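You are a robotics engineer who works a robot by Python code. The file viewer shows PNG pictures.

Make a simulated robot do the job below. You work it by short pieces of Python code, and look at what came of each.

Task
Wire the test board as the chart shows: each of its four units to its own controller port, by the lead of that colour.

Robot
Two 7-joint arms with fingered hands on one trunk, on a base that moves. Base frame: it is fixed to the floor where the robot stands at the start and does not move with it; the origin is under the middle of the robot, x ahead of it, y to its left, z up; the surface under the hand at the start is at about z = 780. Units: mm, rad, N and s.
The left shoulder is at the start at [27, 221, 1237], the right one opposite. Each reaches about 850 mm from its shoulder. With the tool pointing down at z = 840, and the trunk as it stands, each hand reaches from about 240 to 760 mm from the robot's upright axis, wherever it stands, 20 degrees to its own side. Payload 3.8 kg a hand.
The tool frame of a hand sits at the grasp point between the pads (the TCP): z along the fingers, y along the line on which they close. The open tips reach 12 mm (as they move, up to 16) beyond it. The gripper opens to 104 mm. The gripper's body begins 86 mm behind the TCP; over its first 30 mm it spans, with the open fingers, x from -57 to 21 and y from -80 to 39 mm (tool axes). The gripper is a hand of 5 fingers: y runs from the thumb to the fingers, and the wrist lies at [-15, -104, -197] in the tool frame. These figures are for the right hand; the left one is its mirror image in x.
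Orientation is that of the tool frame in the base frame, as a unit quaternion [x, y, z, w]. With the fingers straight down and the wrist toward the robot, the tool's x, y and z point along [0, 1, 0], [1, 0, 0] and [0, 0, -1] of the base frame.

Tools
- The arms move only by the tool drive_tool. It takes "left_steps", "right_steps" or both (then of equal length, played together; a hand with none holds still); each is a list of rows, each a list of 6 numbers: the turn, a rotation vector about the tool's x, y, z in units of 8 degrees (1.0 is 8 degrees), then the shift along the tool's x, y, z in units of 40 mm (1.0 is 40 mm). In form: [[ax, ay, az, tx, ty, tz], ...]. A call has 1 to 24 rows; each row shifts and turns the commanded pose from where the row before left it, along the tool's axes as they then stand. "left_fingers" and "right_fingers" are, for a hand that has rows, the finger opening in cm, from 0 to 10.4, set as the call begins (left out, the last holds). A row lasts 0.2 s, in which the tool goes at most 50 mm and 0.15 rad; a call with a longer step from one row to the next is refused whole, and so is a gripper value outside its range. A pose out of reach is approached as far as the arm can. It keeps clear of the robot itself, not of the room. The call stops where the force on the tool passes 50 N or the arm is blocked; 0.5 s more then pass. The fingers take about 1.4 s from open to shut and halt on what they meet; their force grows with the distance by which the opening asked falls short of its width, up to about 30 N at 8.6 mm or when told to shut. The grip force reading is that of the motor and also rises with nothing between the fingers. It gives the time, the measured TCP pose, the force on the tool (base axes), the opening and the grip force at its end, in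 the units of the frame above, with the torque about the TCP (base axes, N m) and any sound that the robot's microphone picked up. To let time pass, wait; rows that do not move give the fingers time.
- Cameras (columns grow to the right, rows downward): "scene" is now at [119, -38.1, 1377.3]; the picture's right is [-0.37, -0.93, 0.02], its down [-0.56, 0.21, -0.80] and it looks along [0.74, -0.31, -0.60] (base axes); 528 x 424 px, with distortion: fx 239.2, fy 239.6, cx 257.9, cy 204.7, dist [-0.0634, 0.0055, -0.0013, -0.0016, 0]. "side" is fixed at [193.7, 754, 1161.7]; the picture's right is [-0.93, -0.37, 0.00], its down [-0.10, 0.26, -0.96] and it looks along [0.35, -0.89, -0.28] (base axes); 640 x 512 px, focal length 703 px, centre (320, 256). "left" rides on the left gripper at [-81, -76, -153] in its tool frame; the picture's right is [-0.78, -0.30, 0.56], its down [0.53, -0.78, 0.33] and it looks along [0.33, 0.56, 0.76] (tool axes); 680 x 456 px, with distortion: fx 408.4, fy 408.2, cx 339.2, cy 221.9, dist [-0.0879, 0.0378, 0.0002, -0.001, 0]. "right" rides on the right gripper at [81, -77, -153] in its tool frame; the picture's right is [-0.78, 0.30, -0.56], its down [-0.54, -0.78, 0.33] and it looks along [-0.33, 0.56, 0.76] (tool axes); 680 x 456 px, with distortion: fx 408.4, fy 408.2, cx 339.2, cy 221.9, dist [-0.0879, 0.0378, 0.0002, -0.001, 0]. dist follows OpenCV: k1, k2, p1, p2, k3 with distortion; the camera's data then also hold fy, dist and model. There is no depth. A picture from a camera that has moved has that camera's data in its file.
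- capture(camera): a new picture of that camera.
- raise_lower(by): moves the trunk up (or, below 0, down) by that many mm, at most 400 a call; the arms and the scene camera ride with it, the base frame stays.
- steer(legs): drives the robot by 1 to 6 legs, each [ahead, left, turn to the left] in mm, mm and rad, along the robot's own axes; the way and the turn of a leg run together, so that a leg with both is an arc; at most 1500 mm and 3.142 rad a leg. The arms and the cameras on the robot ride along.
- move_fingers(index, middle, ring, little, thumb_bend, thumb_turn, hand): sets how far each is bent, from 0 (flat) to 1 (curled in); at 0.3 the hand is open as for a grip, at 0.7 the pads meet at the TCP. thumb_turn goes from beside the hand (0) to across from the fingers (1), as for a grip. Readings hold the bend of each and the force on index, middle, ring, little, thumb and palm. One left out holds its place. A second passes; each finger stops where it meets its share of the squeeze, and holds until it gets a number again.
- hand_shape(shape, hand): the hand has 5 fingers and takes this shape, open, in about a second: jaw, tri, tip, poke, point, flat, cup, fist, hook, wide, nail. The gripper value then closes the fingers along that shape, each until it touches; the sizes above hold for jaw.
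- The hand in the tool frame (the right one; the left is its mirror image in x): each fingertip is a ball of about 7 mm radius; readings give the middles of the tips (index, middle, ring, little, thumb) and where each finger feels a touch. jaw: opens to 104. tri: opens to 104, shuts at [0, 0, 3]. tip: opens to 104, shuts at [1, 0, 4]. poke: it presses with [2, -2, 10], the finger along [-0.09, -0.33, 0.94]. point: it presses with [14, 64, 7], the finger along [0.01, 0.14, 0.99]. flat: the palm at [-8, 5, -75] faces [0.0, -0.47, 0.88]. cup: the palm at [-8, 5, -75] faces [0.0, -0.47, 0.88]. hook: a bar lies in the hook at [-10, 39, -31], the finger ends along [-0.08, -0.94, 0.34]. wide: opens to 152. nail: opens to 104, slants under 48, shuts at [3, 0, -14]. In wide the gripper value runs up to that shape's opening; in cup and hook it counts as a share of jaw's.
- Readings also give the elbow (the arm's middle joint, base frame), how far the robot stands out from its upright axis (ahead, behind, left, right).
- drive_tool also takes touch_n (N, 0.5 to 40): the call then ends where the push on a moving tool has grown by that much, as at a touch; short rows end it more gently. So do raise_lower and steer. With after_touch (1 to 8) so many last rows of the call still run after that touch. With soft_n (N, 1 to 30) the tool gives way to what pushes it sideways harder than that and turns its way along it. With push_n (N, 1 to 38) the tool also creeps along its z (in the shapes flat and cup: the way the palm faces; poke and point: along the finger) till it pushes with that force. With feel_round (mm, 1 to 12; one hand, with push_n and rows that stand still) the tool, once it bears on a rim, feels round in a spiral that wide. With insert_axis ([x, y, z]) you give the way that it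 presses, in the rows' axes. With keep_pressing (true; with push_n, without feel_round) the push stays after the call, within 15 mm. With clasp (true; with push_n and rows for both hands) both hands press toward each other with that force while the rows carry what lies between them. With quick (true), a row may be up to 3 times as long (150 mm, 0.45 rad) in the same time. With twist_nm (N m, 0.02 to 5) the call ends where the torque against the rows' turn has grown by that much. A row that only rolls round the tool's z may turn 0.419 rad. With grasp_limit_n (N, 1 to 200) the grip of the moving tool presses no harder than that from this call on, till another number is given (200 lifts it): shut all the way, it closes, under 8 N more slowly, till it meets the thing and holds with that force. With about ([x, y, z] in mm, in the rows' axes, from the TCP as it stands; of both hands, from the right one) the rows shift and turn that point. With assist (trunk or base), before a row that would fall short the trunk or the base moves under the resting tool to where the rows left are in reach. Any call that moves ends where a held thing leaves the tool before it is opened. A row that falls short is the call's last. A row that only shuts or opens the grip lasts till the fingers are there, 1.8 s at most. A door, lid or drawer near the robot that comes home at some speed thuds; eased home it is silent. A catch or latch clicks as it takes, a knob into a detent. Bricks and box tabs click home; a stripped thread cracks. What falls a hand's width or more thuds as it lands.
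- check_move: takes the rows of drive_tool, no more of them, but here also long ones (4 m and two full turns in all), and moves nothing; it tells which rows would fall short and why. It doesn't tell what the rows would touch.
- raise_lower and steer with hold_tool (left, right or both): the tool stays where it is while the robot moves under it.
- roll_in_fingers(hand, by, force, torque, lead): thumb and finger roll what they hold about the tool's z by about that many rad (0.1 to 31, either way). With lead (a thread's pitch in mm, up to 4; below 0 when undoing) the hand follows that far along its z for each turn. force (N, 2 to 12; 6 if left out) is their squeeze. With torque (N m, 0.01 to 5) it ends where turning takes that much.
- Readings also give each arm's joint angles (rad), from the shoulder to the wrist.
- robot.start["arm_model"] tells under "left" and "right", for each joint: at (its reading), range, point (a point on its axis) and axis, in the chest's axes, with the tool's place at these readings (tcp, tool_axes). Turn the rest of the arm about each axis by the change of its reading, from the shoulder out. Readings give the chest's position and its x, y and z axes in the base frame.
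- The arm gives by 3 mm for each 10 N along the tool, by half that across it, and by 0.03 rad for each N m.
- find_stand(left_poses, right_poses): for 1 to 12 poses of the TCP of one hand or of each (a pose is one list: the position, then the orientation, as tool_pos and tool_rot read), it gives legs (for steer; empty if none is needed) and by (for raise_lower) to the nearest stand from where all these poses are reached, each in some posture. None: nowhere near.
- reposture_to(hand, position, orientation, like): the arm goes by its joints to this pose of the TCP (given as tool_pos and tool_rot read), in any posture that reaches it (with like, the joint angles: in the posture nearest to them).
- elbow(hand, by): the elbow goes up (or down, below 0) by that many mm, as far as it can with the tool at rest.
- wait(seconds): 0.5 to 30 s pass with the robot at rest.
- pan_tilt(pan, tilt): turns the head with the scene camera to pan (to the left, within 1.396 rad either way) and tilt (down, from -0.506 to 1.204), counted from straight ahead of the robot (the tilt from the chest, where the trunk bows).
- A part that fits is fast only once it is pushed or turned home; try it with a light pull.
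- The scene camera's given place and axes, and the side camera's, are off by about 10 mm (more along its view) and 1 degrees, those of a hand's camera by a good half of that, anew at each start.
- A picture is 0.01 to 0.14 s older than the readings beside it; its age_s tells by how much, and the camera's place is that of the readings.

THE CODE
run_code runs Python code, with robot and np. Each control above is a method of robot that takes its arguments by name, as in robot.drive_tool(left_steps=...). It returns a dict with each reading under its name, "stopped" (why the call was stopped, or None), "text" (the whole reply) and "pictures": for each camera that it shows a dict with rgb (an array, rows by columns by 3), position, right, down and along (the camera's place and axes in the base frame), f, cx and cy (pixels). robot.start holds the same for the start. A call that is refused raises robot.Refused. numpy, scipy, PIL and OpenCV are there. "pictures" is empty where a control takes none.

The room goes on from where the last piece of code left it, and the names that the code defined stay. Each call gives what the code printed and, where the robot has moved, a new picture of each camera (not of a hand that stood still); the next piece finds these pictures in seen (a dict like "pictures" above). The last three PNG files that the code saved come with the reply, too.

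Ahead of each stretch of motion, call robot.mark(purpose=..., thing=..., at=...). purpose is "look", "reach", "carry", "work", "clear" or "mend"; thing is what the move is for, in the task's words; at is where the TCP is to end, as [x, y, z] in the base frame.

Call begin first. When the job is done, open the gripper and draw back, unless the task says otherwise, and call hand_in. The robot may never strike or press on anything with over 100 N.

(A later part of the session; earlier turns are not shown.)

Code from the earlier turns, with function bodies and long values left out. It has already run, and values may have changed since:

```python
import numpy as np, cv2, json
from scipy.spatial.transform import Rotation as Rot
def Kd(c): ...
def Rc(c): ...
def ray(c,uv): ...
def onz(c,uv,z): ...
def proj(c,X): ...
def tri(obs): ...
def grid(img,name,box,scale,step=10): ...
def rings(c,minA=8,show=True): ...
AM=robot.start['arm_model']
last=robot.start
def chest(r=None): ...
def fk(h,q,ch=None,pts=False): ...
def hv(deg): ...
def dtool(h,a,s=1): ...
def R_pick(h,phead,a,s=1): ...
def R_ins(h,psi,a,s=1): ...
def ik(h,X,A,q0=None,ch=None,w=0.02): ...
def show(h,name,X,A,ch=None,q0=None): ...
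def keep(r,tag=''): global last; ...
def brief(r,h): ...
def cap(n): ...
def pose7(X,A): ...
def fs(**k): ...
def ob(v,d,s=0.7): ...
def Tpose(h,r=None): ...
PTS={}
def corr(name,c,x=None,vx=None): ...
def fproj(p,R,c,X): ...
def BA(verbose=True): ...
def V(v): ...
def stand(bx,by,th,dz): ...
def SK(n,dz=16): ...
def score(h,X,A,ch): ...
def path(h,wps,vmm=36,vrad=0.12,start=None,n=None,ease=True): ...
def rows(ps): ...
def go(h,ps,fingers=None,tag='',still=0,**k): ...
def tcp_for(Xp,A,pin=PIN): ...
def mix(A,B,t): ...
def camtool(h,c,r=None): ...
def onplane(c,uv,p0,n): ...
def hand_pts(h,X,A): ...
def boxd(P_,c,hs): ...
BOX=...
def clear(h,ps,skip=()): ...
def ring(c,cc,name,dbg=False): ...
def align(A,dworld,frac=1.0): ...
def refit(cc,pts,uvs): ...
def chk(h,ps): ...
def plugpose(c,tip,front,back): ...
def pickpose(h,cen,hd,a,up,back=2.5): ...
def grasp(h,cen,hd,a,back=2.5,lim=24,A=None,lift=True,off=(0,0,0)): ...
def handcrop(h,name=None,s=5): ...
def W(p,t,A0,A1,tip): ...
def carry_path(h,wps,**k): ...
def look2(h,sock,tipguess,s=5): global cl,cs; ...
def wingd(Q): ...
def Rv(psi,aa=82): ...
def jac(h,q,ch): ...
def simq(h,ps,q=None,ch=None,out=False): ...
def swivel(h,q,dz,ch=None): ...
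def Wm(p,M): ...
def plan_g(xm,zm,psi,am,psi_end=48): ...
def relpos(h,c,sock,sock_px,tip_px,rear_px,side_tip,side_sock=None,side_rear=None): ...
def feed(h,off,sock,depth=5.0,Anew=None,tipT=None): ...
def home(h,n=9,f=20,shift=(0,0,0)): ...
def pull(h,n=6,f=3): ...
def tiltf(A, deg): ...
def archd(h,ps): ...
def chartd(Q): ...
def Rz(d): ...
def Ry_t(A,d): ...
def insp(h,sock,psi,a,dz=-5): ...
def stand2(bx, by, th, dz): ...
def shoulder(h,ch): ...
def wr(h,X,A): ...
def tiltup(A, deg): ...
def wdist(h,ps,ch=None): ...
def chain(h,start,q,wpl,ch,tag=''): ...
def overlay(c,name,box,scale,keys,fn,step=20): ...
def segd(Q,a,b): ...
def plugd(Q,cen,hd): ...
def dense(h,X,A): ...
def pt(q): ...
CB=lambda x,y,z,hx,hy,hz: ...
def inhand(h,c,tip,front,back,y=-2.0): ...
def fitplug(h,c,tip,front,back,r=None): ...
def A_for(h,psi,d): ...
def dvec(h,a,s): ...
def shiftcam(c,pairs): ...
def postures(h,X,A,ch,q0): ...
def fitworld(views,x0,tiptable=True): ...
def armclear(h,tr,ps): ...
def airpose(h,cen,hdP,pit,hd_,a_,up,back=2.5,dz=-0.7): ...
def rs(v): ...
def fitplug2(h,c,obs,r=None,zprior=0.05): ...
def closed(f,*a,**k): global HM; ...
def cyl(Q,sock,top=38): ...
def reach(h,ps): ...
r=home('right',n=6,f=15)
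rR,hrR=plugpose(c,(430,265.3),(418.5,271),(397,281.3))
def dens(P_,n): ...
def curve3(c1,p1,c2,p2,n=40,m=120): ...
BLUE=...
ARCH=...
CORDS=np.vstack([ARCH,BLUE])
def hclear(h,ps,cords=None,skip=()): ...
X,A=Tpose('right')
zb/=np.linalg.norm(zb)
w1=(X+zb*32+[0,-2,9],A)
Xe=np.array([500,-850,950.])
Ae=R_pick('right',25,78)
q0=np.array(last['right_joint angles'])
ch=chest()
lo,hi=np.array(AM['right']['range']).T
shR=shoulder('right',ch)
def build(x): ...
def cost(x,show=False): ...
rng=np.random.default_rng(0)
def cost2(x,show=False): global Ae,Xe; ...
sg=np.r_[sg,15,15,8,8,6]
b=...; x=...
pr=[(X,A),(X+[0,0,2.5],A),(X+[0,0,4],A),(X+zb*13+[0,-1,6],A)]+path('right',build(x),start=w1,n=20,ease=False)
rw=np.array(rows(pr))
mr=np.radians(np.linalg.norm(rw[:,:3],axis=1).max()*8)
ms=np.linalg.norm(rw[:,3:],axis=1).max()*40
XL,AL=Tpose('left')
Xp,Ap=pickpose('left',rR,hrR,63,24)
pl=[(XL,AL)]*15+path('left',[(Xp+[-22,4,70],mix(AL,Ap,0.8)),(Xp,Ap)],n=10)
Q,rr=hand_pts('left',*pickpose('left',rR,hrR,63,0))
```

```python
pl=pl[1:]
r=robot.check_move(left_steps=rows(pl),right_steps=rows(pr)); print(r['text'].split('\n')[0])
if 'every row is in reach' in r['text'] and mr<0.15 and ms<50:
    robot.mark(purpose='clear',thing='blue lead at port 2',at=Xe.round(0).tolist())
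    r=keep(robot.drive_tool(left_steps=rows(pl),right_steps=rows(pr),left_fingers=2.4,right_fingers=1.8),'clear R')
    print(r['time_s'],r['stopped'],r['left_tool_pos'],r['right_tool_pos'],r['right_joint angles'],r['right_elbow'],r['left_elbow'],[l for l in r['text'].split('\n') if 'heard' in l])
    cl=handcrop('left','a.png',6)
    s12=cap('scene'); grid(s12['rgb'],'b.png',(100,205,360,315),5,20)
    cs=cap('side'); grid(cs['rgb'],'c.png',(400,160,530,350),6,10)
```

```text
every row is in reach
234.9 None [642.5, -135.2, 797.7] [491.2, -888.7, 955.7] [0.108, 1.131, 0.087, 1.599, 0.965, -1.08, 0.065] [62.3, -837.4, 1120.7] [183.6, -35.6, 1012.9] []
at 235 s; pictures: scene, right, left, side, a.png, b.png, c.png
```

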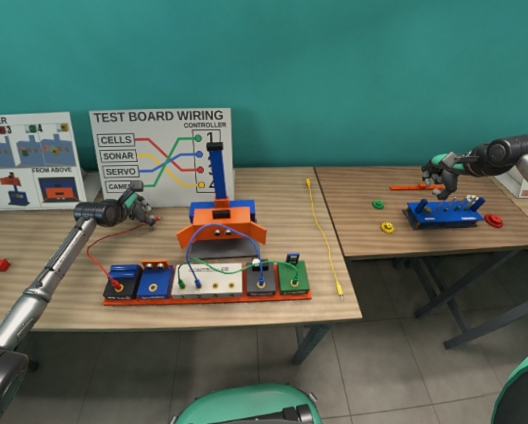

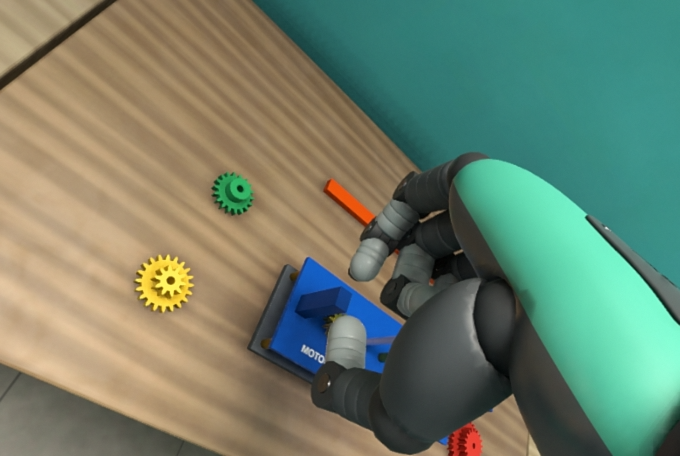

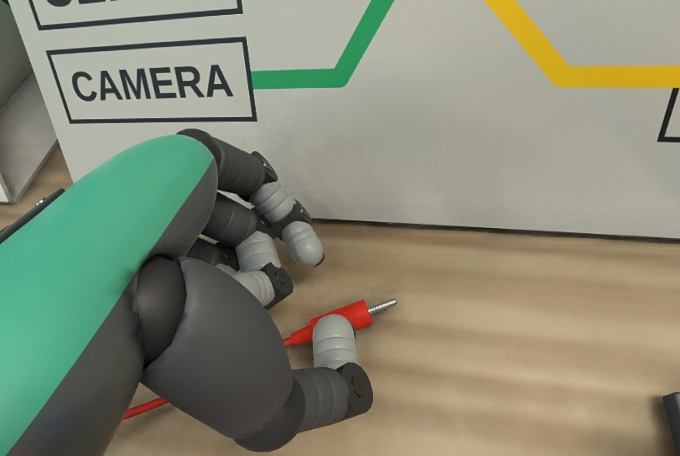

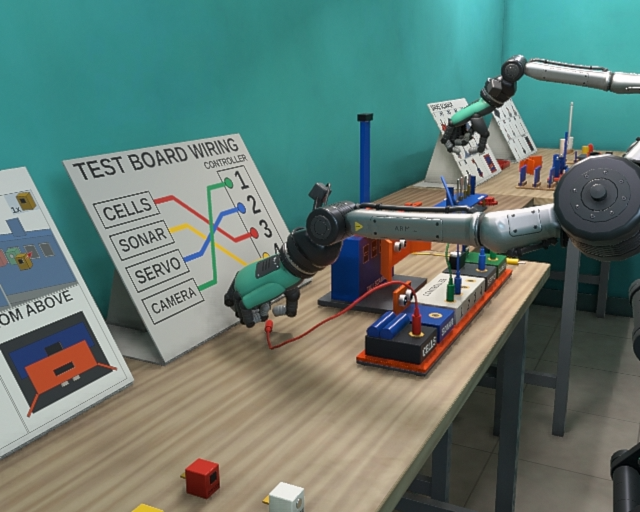

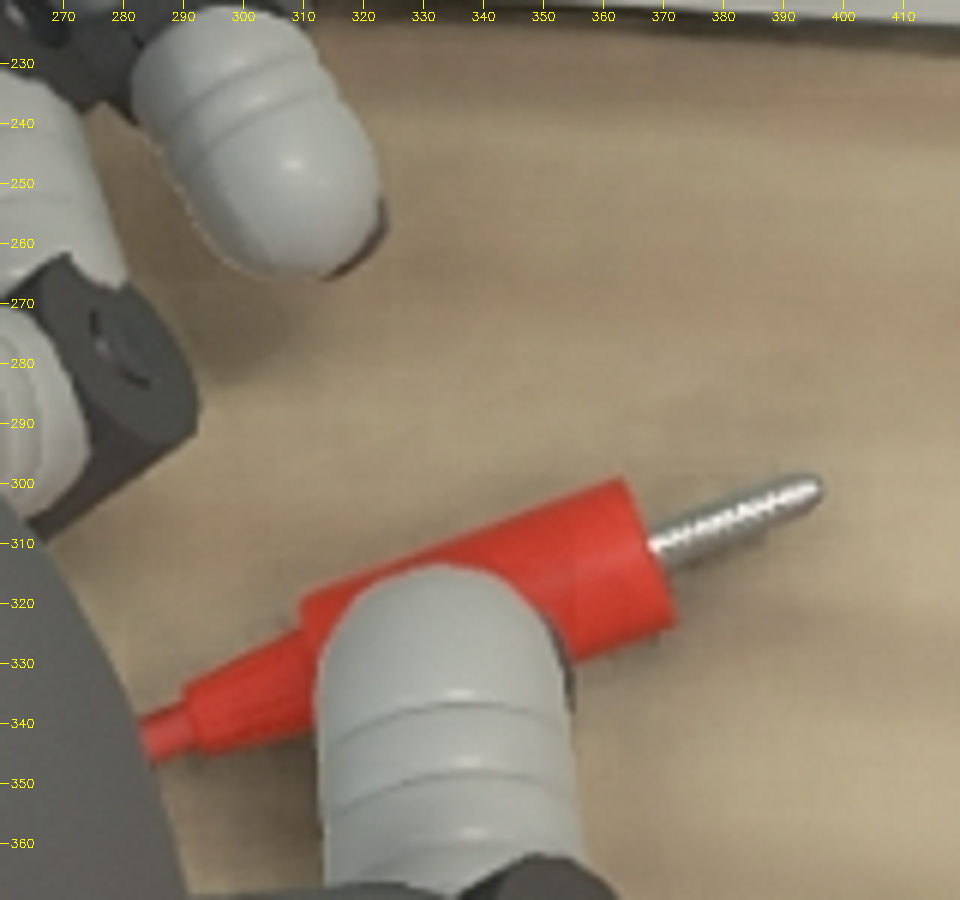

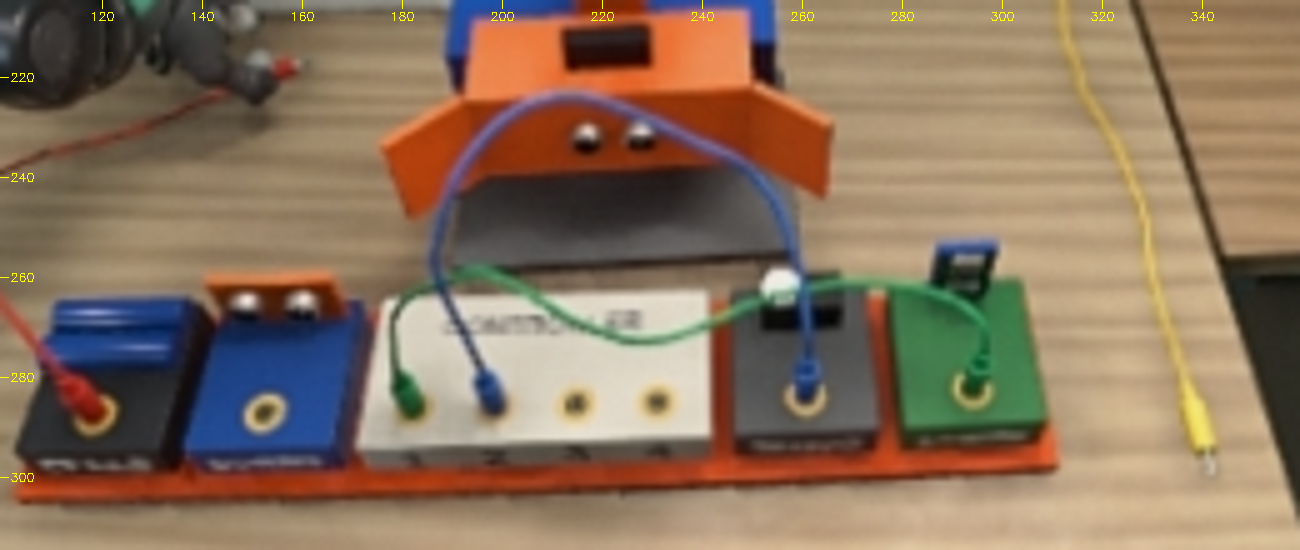

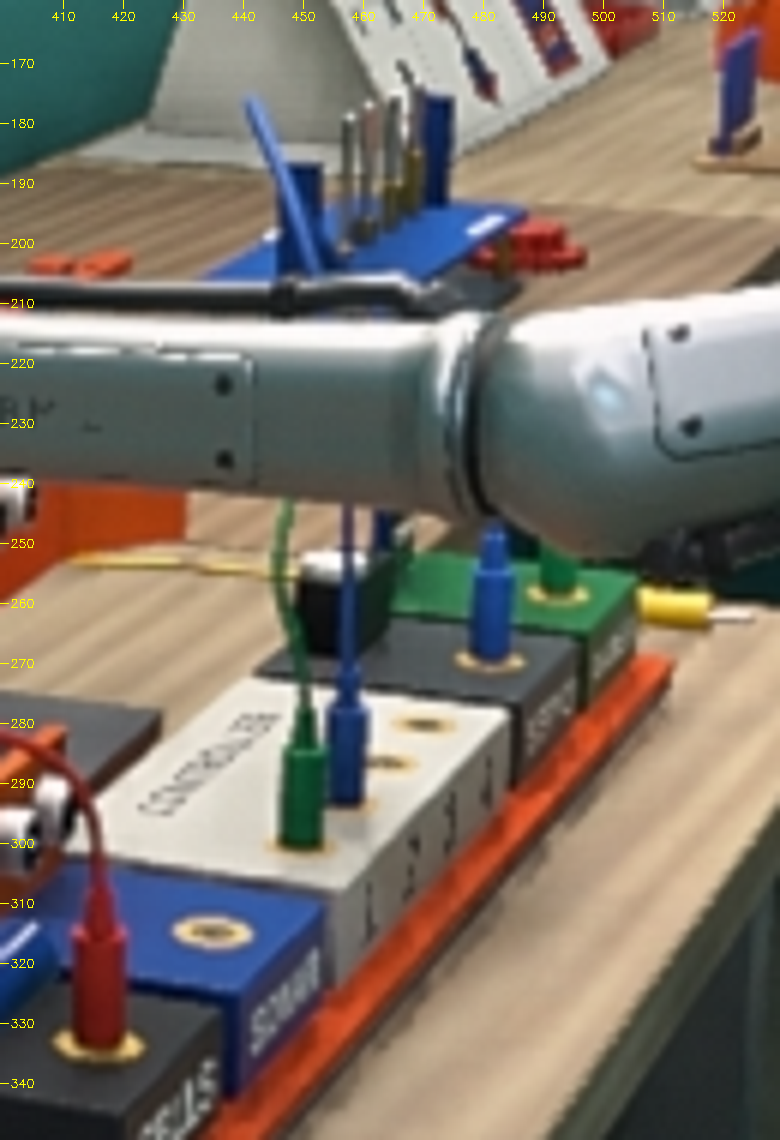

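```python
c=corr('left',cl)
rR,hrR=plugpose(c,(396.5,300.5),(367.5,311),(313.5,331))
robot.mark(purpose='reach',thing='red lead',at=pickpose('left',rR,hrR,63,0)[0].round(0).tolist())
r=grasp('left',rR,hrR,63,back=2.5,lim=22)
cl=handcrop('left','a.png',6)
```

```text
tip [ 646.9 -160.6  786.5] front [ 641.8 -147.8  786.5] back [ 632.2 -124.1  786.5] centre [ 636.9 -135.7  786.5] heading -68.0
down t 236.0 stopped: None | pos [ 639.  -137.8  776.3] err [ 0.3 -0.4  0.3] rot err deg 0.45 F [1.1, -0.6, 0.0] w 24.8 grip 0.1
["left joints allow a turn about the tool's z of: [0.349, -1.222]", 'stops so far: 3']
press F [0.1, -0.5, 4.1] [1.2, 0.1, 0.1, 0.0, 2.0, 0.0] tips [array([ 655.2, -126.3,  786.8]), array([ 619.5, -141.5,  788.4])] [[3.6, 23.2, -7.6], None, None, None, [2.5, -22.8, -6.6]]
shut None w 7.1 [20.4, 0.0, 0.1, 0.0, 17.3, 0.0] [1.1, 0.5, 3.3] [-3.4, 7.9, -15.3] [-3.2, -11.7, -16.0] [[-2.4, 5.4, -12.8], None, None, None, [-4.2, -6.4, -14.2]]
at 239 s; pictures: scene, left, side, a.png
```

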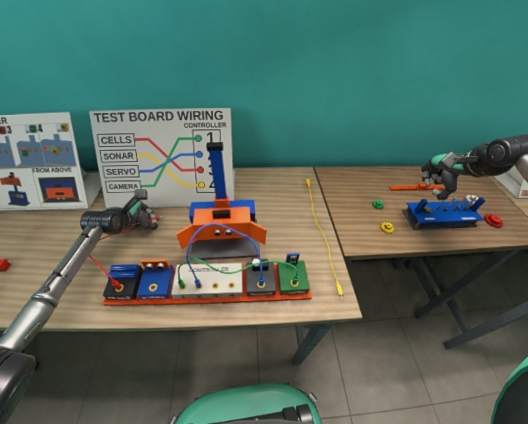

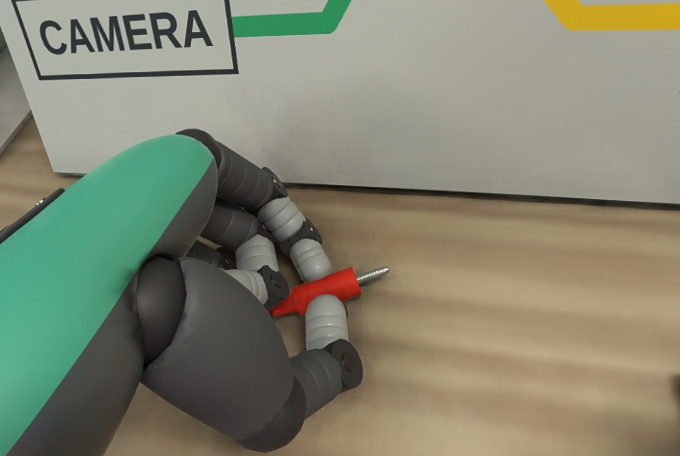

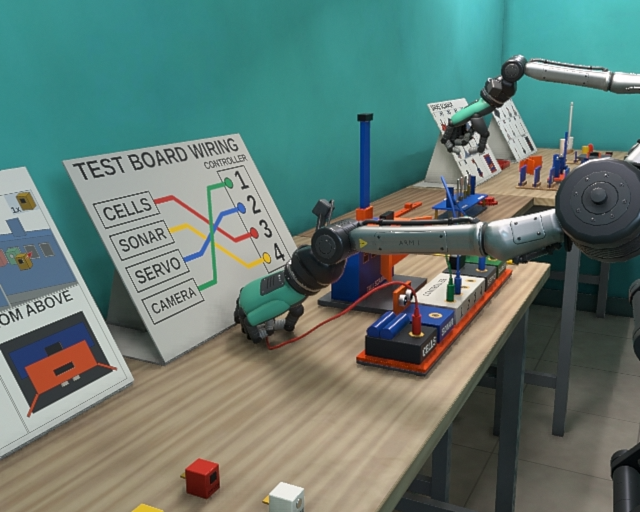

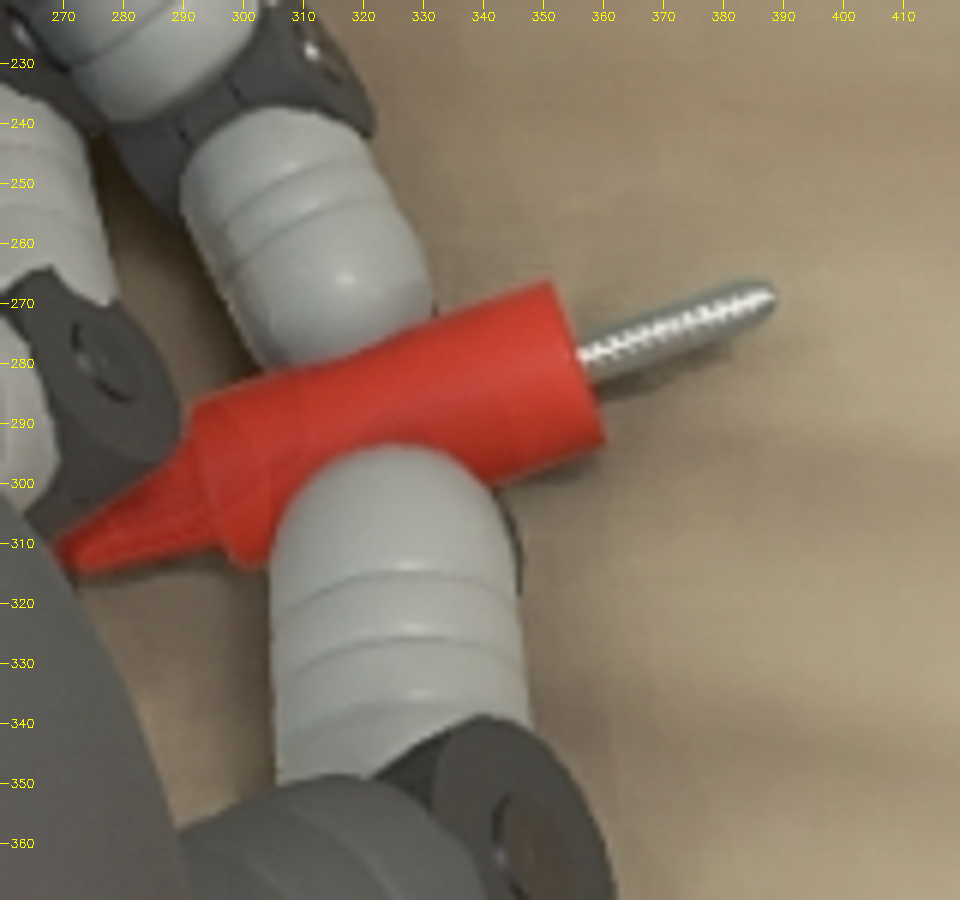

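```python
tL,dL=fitplug2('left',cl,[(0,(389,269)),(14.1,(356,280)),(39.5,(295.5,300.5))],zprior=0.5)
for psi in (-25,-35,-45,-55,-65):
    A2=A_for('left',psi,dvec('left',65,0)); Xs=tcp_for(PTS['p3']+[0,0,-14.1],A2,tL)
    Qc,rc=closed(dense,'left',Xs,A2); Qo,ro=dense('left',Xs,A2); Qh,_=closed(dense,'left',Xs+[0,0,26],A2)
    print(psi,'P2 closed %.1f open %.1f'%((cyl(Qc,'p2')-rc).min(),(cyl(Qo,'p2')-ro).min()),'table %.0f'%(boxd(Qc,*BOX['table'])-rc).min(),'board %.0f'%(boxd(Qc[17:20],*BOX['board'])-rc[17:20]).min(),'blS %.0f'%(cyl(Qo,'servo')-ro).min(),'green %.0f'%(np.linalg.norm(Qh[:,None]-ARCH[None],axis=2)-rc[:,None]).min(),'wrist',wr('left',Xs,A2).round(0))
```

```text
tip [-31.6  -4.1  -8.9] a 73.1 skew -5.6 axis at pinch [-0.6  0.6 -1.7] from tip 29.1 res [ 0.8 -0.3 -0.6  0.6  0.1  0.6  1.3 -1.8]
-25 P2 closed 15.6 open 15.2 table 40 board 86 blS 24 green -1 wrist [ 228. -416.  927.]
-35 P2 closed 13.8 open 13.1 table 44 board 105 blS 16 green -8 wrist [ 214. -388.  927.]
-45 P2 closed 10.9 open 10.0 table 44 board 120 blS 15 green -7 wrist [ 205. -358.  927.]
-55 P2 closed 7.1 open 6.2 table 44 board 128 blS 20 green -0 wrist [ 201. -327.  927.]
-65 P2 closed 2.1 open 1.2 table 44 board 131 blS 30 green 2 wrist [ 203. -295.  927.]
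at 239 s; pictures: none, as the robot has not moved
```

```python
tL=np.array([-28.5,-1.5,-2.5]); A3=A_for('left',-48,dvec('left',65,0)); Xh=tcp_for(PTS['p3']+[0,0,12],A3,tL)
X,A=Tpose('left'); q0=np.array(last['left_joint angles']); ch=chest(); lo,hi=np.array(AM['left']['range']).T; shL=shoulder('left',ch)
zb3=-A3[:,2].copy(); zb3[2]=0; zb3/=np.linalg.norm(zb3)
def Rgen(h,psi,pitch,a=64):   # pitch 0: plug level, 90: plug upright
    return Ry_t(R_pick(h,psi+(90 if h=='right' else -90),a),pitch*(-1 if h=='right' else 1))
print('check',np.degrees(Rot.from_matrix(Rgen('left',-48,90,65).T@A3).magnitude()))
Xf=Xh+np.array([-48,-8,14])
def buildL(x):
    return [(np.array([x[0],x[1],x[2]]),Rgen('left',x[3],x[4])),(np.array([x[5],x[6],x[7]]),Rgen('left',x[8],x[9])),(np.array([x[10],x[11],x[12]]),Rgen('left',x[13],x[14])),(Xf,A3)]
def tipclear(ps,t,cords):
    P_=np.array([X_+A_@(t*s_+np.array([-3,-2,-13])*(1-s_)) for X_,A_ in ps for s_ in (1,0.4,-0.8)])
    return min(np.linalg.norm(P_[:,None]-cords[None],axis=2).min()-6,min((boxd(P_,c_,hs)-6).min() for c_,hs in BOX.values()))
def costL(x,show=False):
    p=path('left',buildL(x),start=(X+[0,0,17],A),vmm=36,vrad=0.13,ease=False); t=simq('left',p,q=q0,ch=ch); qs=np.array([a[0] for a in t])
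    c1,c2=closed(hclear,'left',p[2:-1]); c3=tipclear(p[2:-1],tL,CORDS); wd=min(np.linalg.norm(wr('left',*pp)-shL) for pp in p); wx=min(wr('left',*pp)[0] for pp in p)
    dq=np.abs(np.diff(qs,axis=0)).max(); mg=min(np.minimum(q-lo,hi-q).min() for q in qs)
    J=len(p)+max(0,20-c1)*2+max(0,22-c2)*2+max(0,22-c3)*2+max(0,296-wd)*1+max(0,156-wx)*0.5+max(0,dq-0.2)*60+max(0,qs[:,1].max()-1.45)*50+max(0,0.15-mg)*100
    if show: print('rows',len(p)-1,'cord %.0f box %.0f tip %.0f wd %.0f wx %.0f dq %.2f margin %.2f'%(c1,c2,c3,wd,wx,dq,mg),'j6',qs[::2,5].round(1).tolist(),'end',qs[-1].round(1).tolist(),'elbow',t[-1][1].round(0))
    return J
x=np.array([585,-135,860,5,15, 460,-160,925,-20,55, 352,-230,910,-35,85.]); sg=np.array([10,10,8,6,6, 10,10,8,6,6, 6,8,8,5,4.])
b=costL(x,True)
for i in range(250):
    y=x+sg*rng.normal(size=15)*(rng.random(15)<0.35); cy=costL(y)
    if cy<b: x,b=y,cy
print(x.round(0).tolist(),b); costL(x,True)
ps=[(X,A),(X+[0,0,7],A)]+path('left',buildL(x),start=(X+[0,0,17],A),vmm=36,vrad=0.13); chk('left',ps); chk('left',ps+[(Xh,A3),(Xh+[0,0,-27],A3)])
```

```text
check 2.0227767739409456e-14
rows 17 cord 8 box 43 tip 39 wd 297 wx 148 dq 0.20 margin 0.17 j6 [-0.8, -1.0, -1.2, -1.3, -1.5, -1.6, -1.7, -1.7, -1.6] end [0.4, 0.5, -1.5, 2.0, -0.8, -1.6, 0.3] elbow [129. -31. 986.]
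[566.0, -161.0, 893.0, 19.0, 29.0, 461.0, -111.0, 933.0, 5.0, 53.0, 332.0, -243.0, 870.0, -33.0, 81.0] 21.851922054244085
rows 17 cord 20 box 30 tip 43 wd 307 wx 148 dq 0.20 margin 0.20 j6 [-0.9, -1.3, -1.6, -1.7, -1.7, -1.7, -1.7, -1.7, -1.6] end [0.5, 0.5, -1.6, 2.0, -0.8, -1.6, 0.3] elbow [134. -31. 988.]
20 rows: every row is in reach
22 rows: every row is in reach
at 239 s; pictures: scene, side
```

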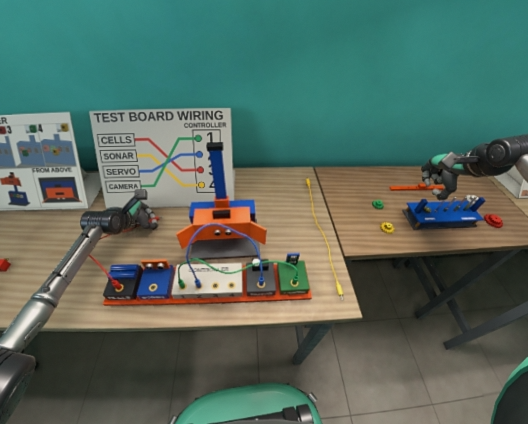

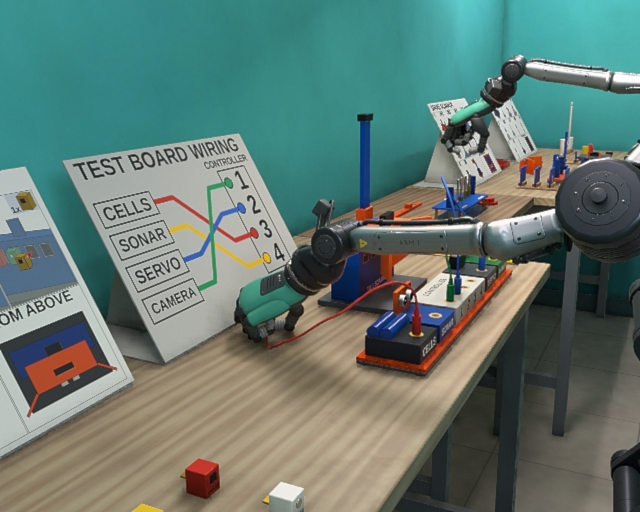

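```python
x[6]=-130; x[1]=-145; costL(x,True)
ps=[(X,A),(X+[0,0,7],A)]+path('left',buildL(x),start=(X+[0,0,17],A),vmm=34,vrad=0.125)
if chk('left',ps) and len(ps)<=25:
    robot.mark(purpose='carry',thing='red lead to port 3',at=Xh.round(0).tolist())
    r=go('left',ps,None,'carry redR'); print(r['left_finger forces'],r['left_joint angles'])
    cl=handcrop('left','a.png',6)
    s12=cap('scene'); grid(s12['rgb'],'b.png',(80,185,300,345),5,20)
    cs=cap('side'); grid(cs['rgb'],'c.png',(380,170,530,350),6,10)
```

```text
rows 17 cord 12 box 30 tip 43 wd 310 wx 148 dq 0.19 margin 0.22 j6 [-0.9, -1.3, -1.5, -1.7, -1.8, -1.8, -1.8, -1.7, -1.6] end [0.5, 0.5, -1.6, 2.0, -0.8, -1.6, 0.3] elbow [141. -31. 991.]
21 rows: every row is in reach
carry redR t 243.7 stopped: None | pos [ 344.2 -322.   870.1] err [-1.7 -0.4  0.1] rot err deg 0.43 F [-0.6, 0.4, -0.7] w 5.2 grip 9.7
["left joints allow a turn about the tool's z of: [2.967, -1.745]", 'stops so far: 3']
[8.1, 0.1, 0.0, 0.0, 7.9, 0.0] [0.482, 0.447, -1.578, 2.04, -0.803, -1.632, 0.272]
at 244 s; pictures: scene, left, side, a.png, b.png, c.png
```

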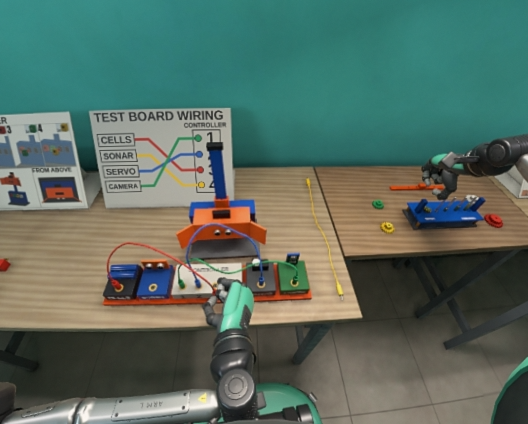

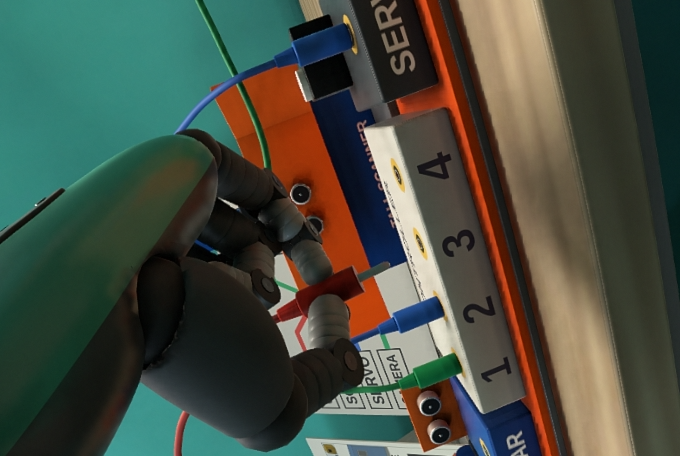

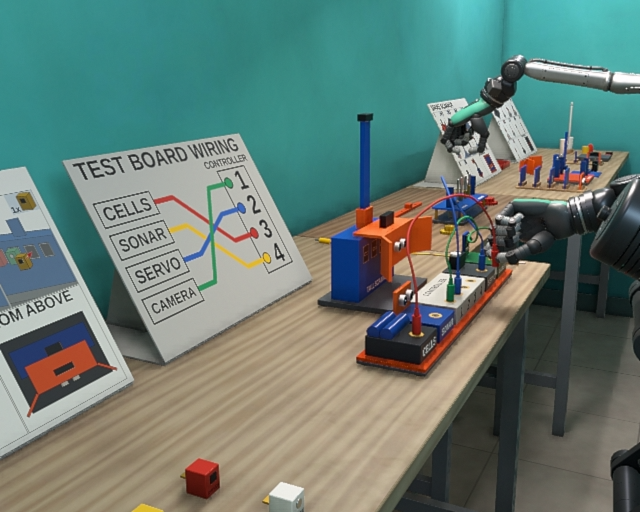

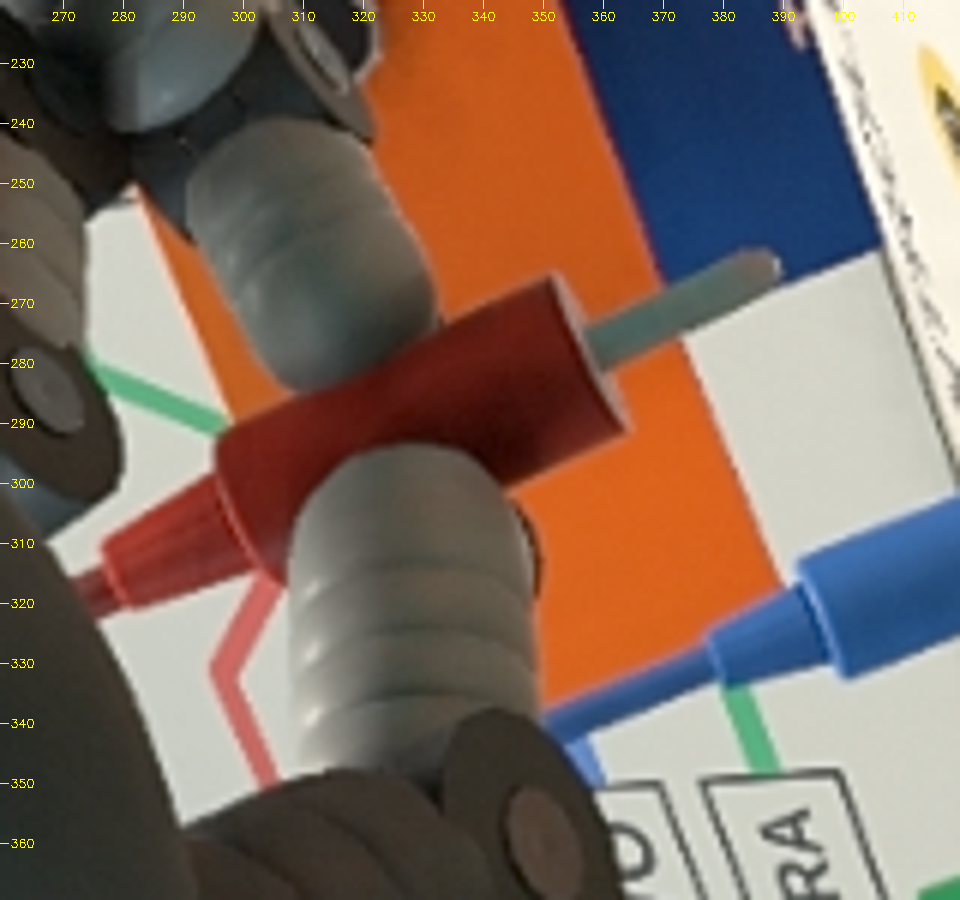

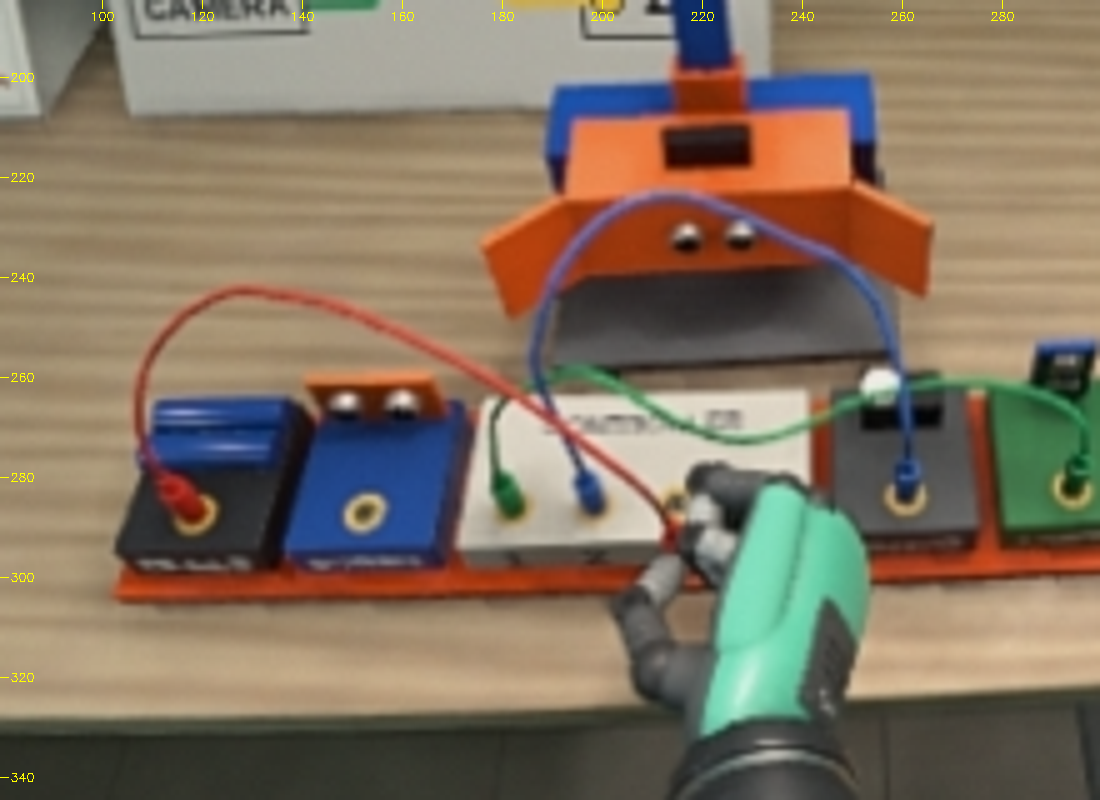

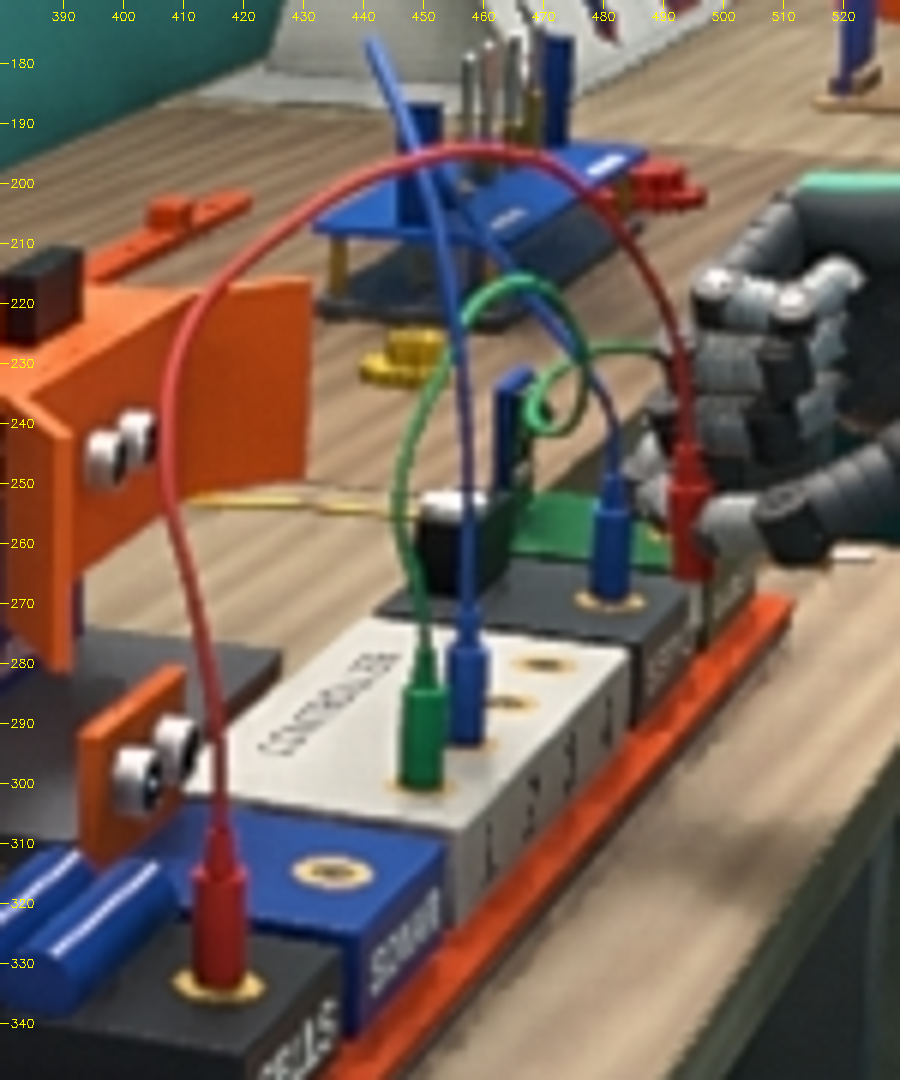

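```python
X,A=Tpose('left'); c=corr('left',cl); Sd=V('sd0')
d,sh=shiftcam(c,[(PTS['p4'],(398,175)),(PTS['p3'],(419.5,243)),(PTS['p2']+[0,0,25.6],(397,323))])
f_,e=tri([(d,(357.5,278)),(Sd,(495,265.8))]); b_,e2=tri([(d,(300.5,303.5)),(Sd,(494.3,250.2))])
ax=(f_-b_)/np.linalg.norm(f_-b_); t_=f_+ax*14.1; print(e,e2,'len',np.linalg.norm(f_-b_),'axis',ax.round(3).tolist(),'tip in tool',A.T@(t_-X),'dir',(A.T@ax).round(3).tolist(),'proj',proj(d,t_))
tL=A.T@(t_-X); A3=align(A,ax,0.7)
Xh=tcp_for(PTS['p3']+[0,0,12],A3,tL)
ps=path('left',[(X+(Xh-X)*[0.55,0.55,0.75],A3),(Xh,A3)],vmm=18)
ok=chk('left',ps+[(Xh+[0,0,-27],A3)]); print(closed(hclear,'left',ps),closed(hclear,'left',[(Xh+[0,0,-26],A3)]))
if ok and np.degrees(np.arccos(-ax[2]))<12:
    r=go('left',ps,None,'carry redR'); print(r['left_finger forces'])
    X,A=Tpose('left'); look2('left','p3',X+A@tL)
```

```text
shift [-0.5 -1.  -2. ] res [-0.2 -0.1  0.6  0.3 -0.4 -0.2]
[0.1, 0.1] [0.0, 0.0] len 25.78762227397999 axis [-0.084, -0.083, -0.993] tip in tool [-30.5   1.1  -0.6] dir [-0.95, 0.011, 0.311] proj [[389.6 263.6]]
5 rows: every row is in reach
(np.float64(-2.2402606305867883), np.float64(19.501057867272106)) (np.float64(10.810112724506741), np.float64(7.480360665899184))
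carry redR t 244.9 stopped: None | pos [ 391.8 -313.5  859.3] err [ 2.   0.5 -0.4] rot err deg 0.16 F [-0.4, 0.4, -0.3] w 5.3 grip 10.1
["left joints allow a turn about the tool's z of: [2.793, -1.745]", 'stops so far: 3']
[9.2, 0.0, 0.0, 0.1, 8.7, 0.1]
hand px: tip guess [392.2 263.4] socket [419.4 251.9] | side px: tip [462.5 279.9] socket [463.6 286.9]
at 245 s; pictures: scene, left, side, a.png, b.png
```

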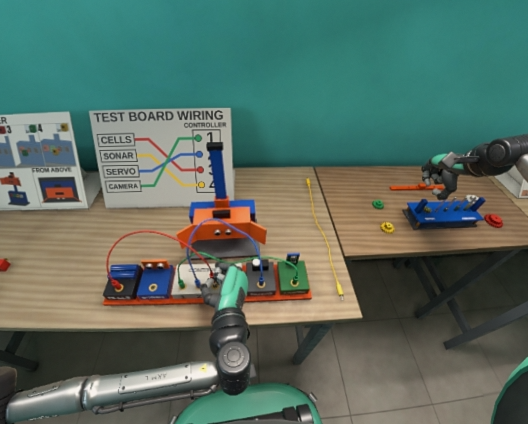

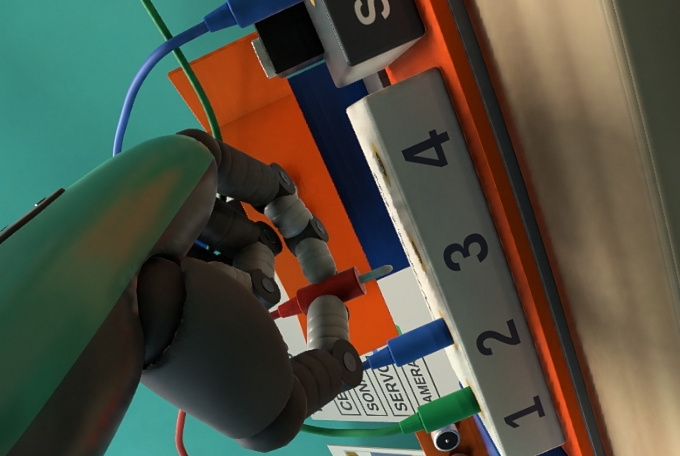

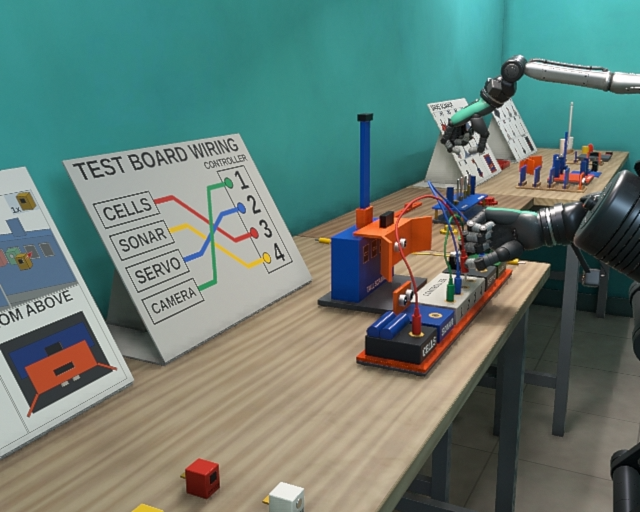

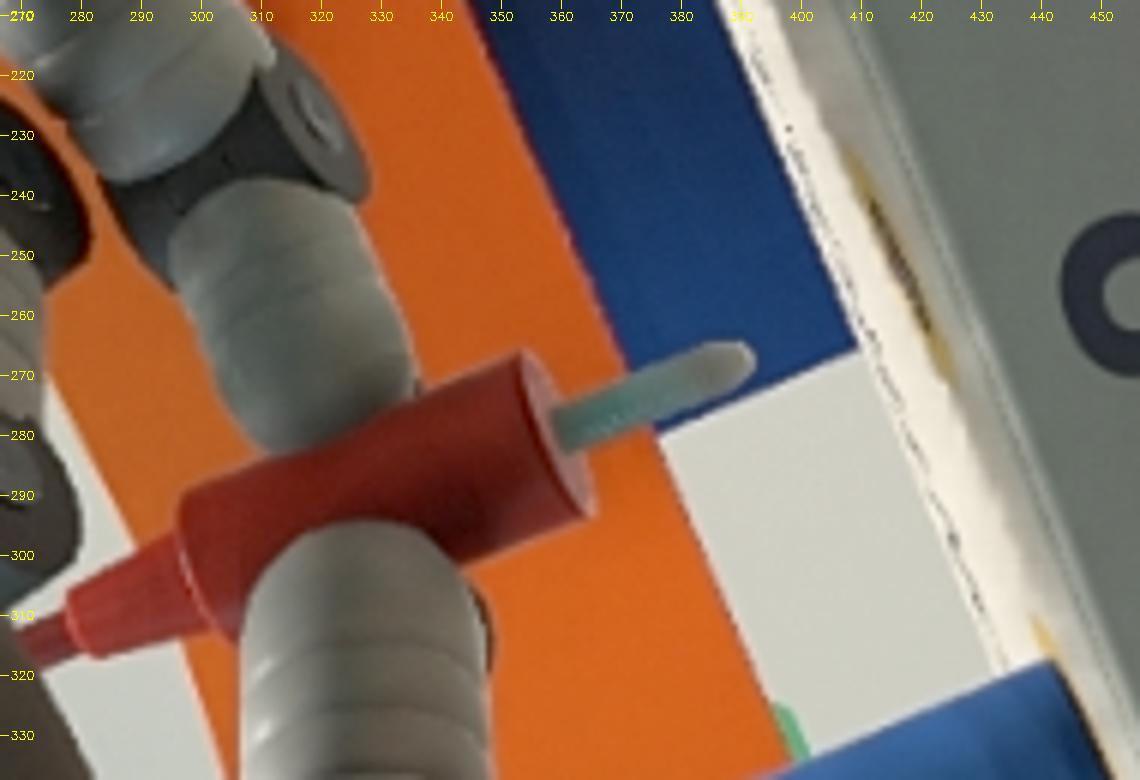

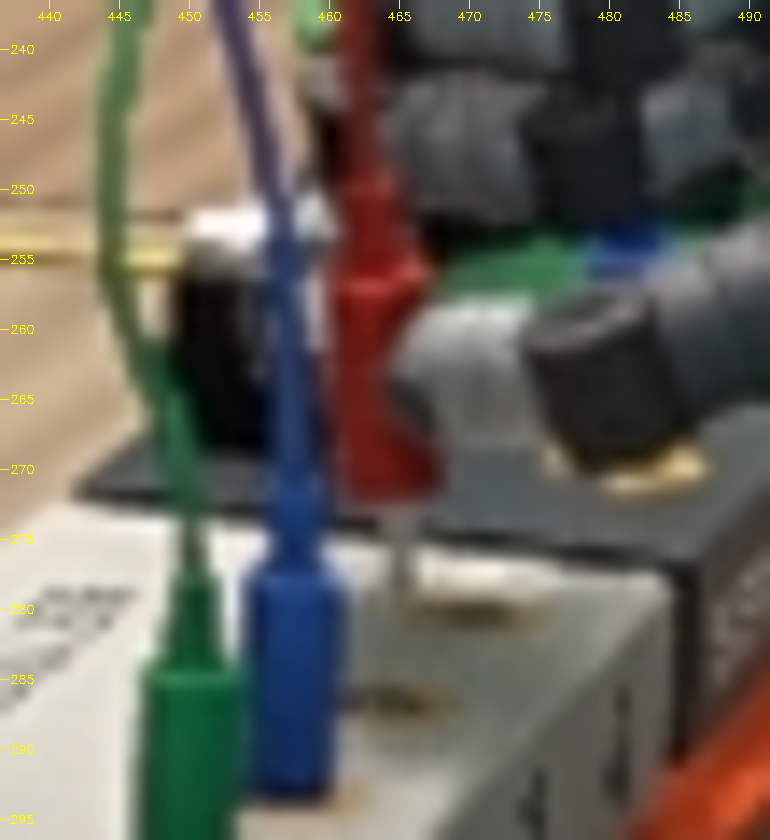

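```python
X,A=Tpose('left'); c=corr('left',cl); Sd=V('sd0')
d,sh=shiftcam(c,[(PTS['p3'],(416.5,251.8))])
ds=proj(Sd,PTS['p3'])[0]-np.array([463.6,286.7])
t_,e0=tri([(d,(392.3,266.5)),(Sd,np.array([465.2,279.8])+ds)]); f_,e=tri([(d,(359,279.5)),(Sd,np.array([464.6,271.7])+ds)]); b_,e2=tri([(d,(301.5,302)),(Sd,np.array([463.6,256])+ds)])
ax=(t_-b_)/np.linalg.norm(t_-b_); off=t_-PTS['p3']
print(e0,e,e2,'len',np.linalg.norm(t_-b_),'off',off,'axis',ax.round(3).tolist(),'tip in tool',A.T@(t_-X-sh),'dir',(A.T@ax).round(3).tolist())
tL=A.T@(t_-X-sh); An=align(A,ax,0.8)
Xs=tcp_for(PTS['p3']+[0,0,-14.1],An,tL); closed(clear,'left',[(Xs,An)])
```

```text
shift [-0.2  0.4 -1. ] res [0. 0.]
[0.4, 0.4] [0.0, 0.0] [0.1, 0.1] len 39.45654486561562 off [-2.2  0.8 11.6] axis [-0.109, -0.005, -0.994] tip in tool [-30.6  -1.5  -3.8] dir [-0.963, -0.061, 0.262]
{'board': (6, 0, 4), 'servobox': (17, 0, 3), 'blS': (13, 0, 3), 'blP2': (19, 0, 4)}
at 245 s; pictures: none, as the robot has not moved
```

```python
robot.mark(purpose='work',thing='red lead into port 3',at=Xs.round(0).tolist())
r,dz=feed('left',off,'p3',Anew=An,tipT=tL)
X,A=Tpose('left'); look2('left','p3',X+A@tL)
```

```text
feed t 246.4 stopped: None | pos [ 390.9 -315.6  843.9] err [-0.7 -1.2  0.2] rot err deg 0.41 F [-0.8, 0.2, 2.1] w 5.3 grip 14.2
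["left joints allow a turn about the tool's z of: [2.793, -1.571]", 'stops so far: 3']
tip depth 4.8 [9.6, 0.0, 0.0, 0.2, 8.7, 0.0]
hand px: tip guess [393.1 263.2] socket [385.9 270.6] | side px: tip [463.8 288.8] socket [463.6 286.9]
at 246 s; pictures: scene, left, side, a.png, b.png
```

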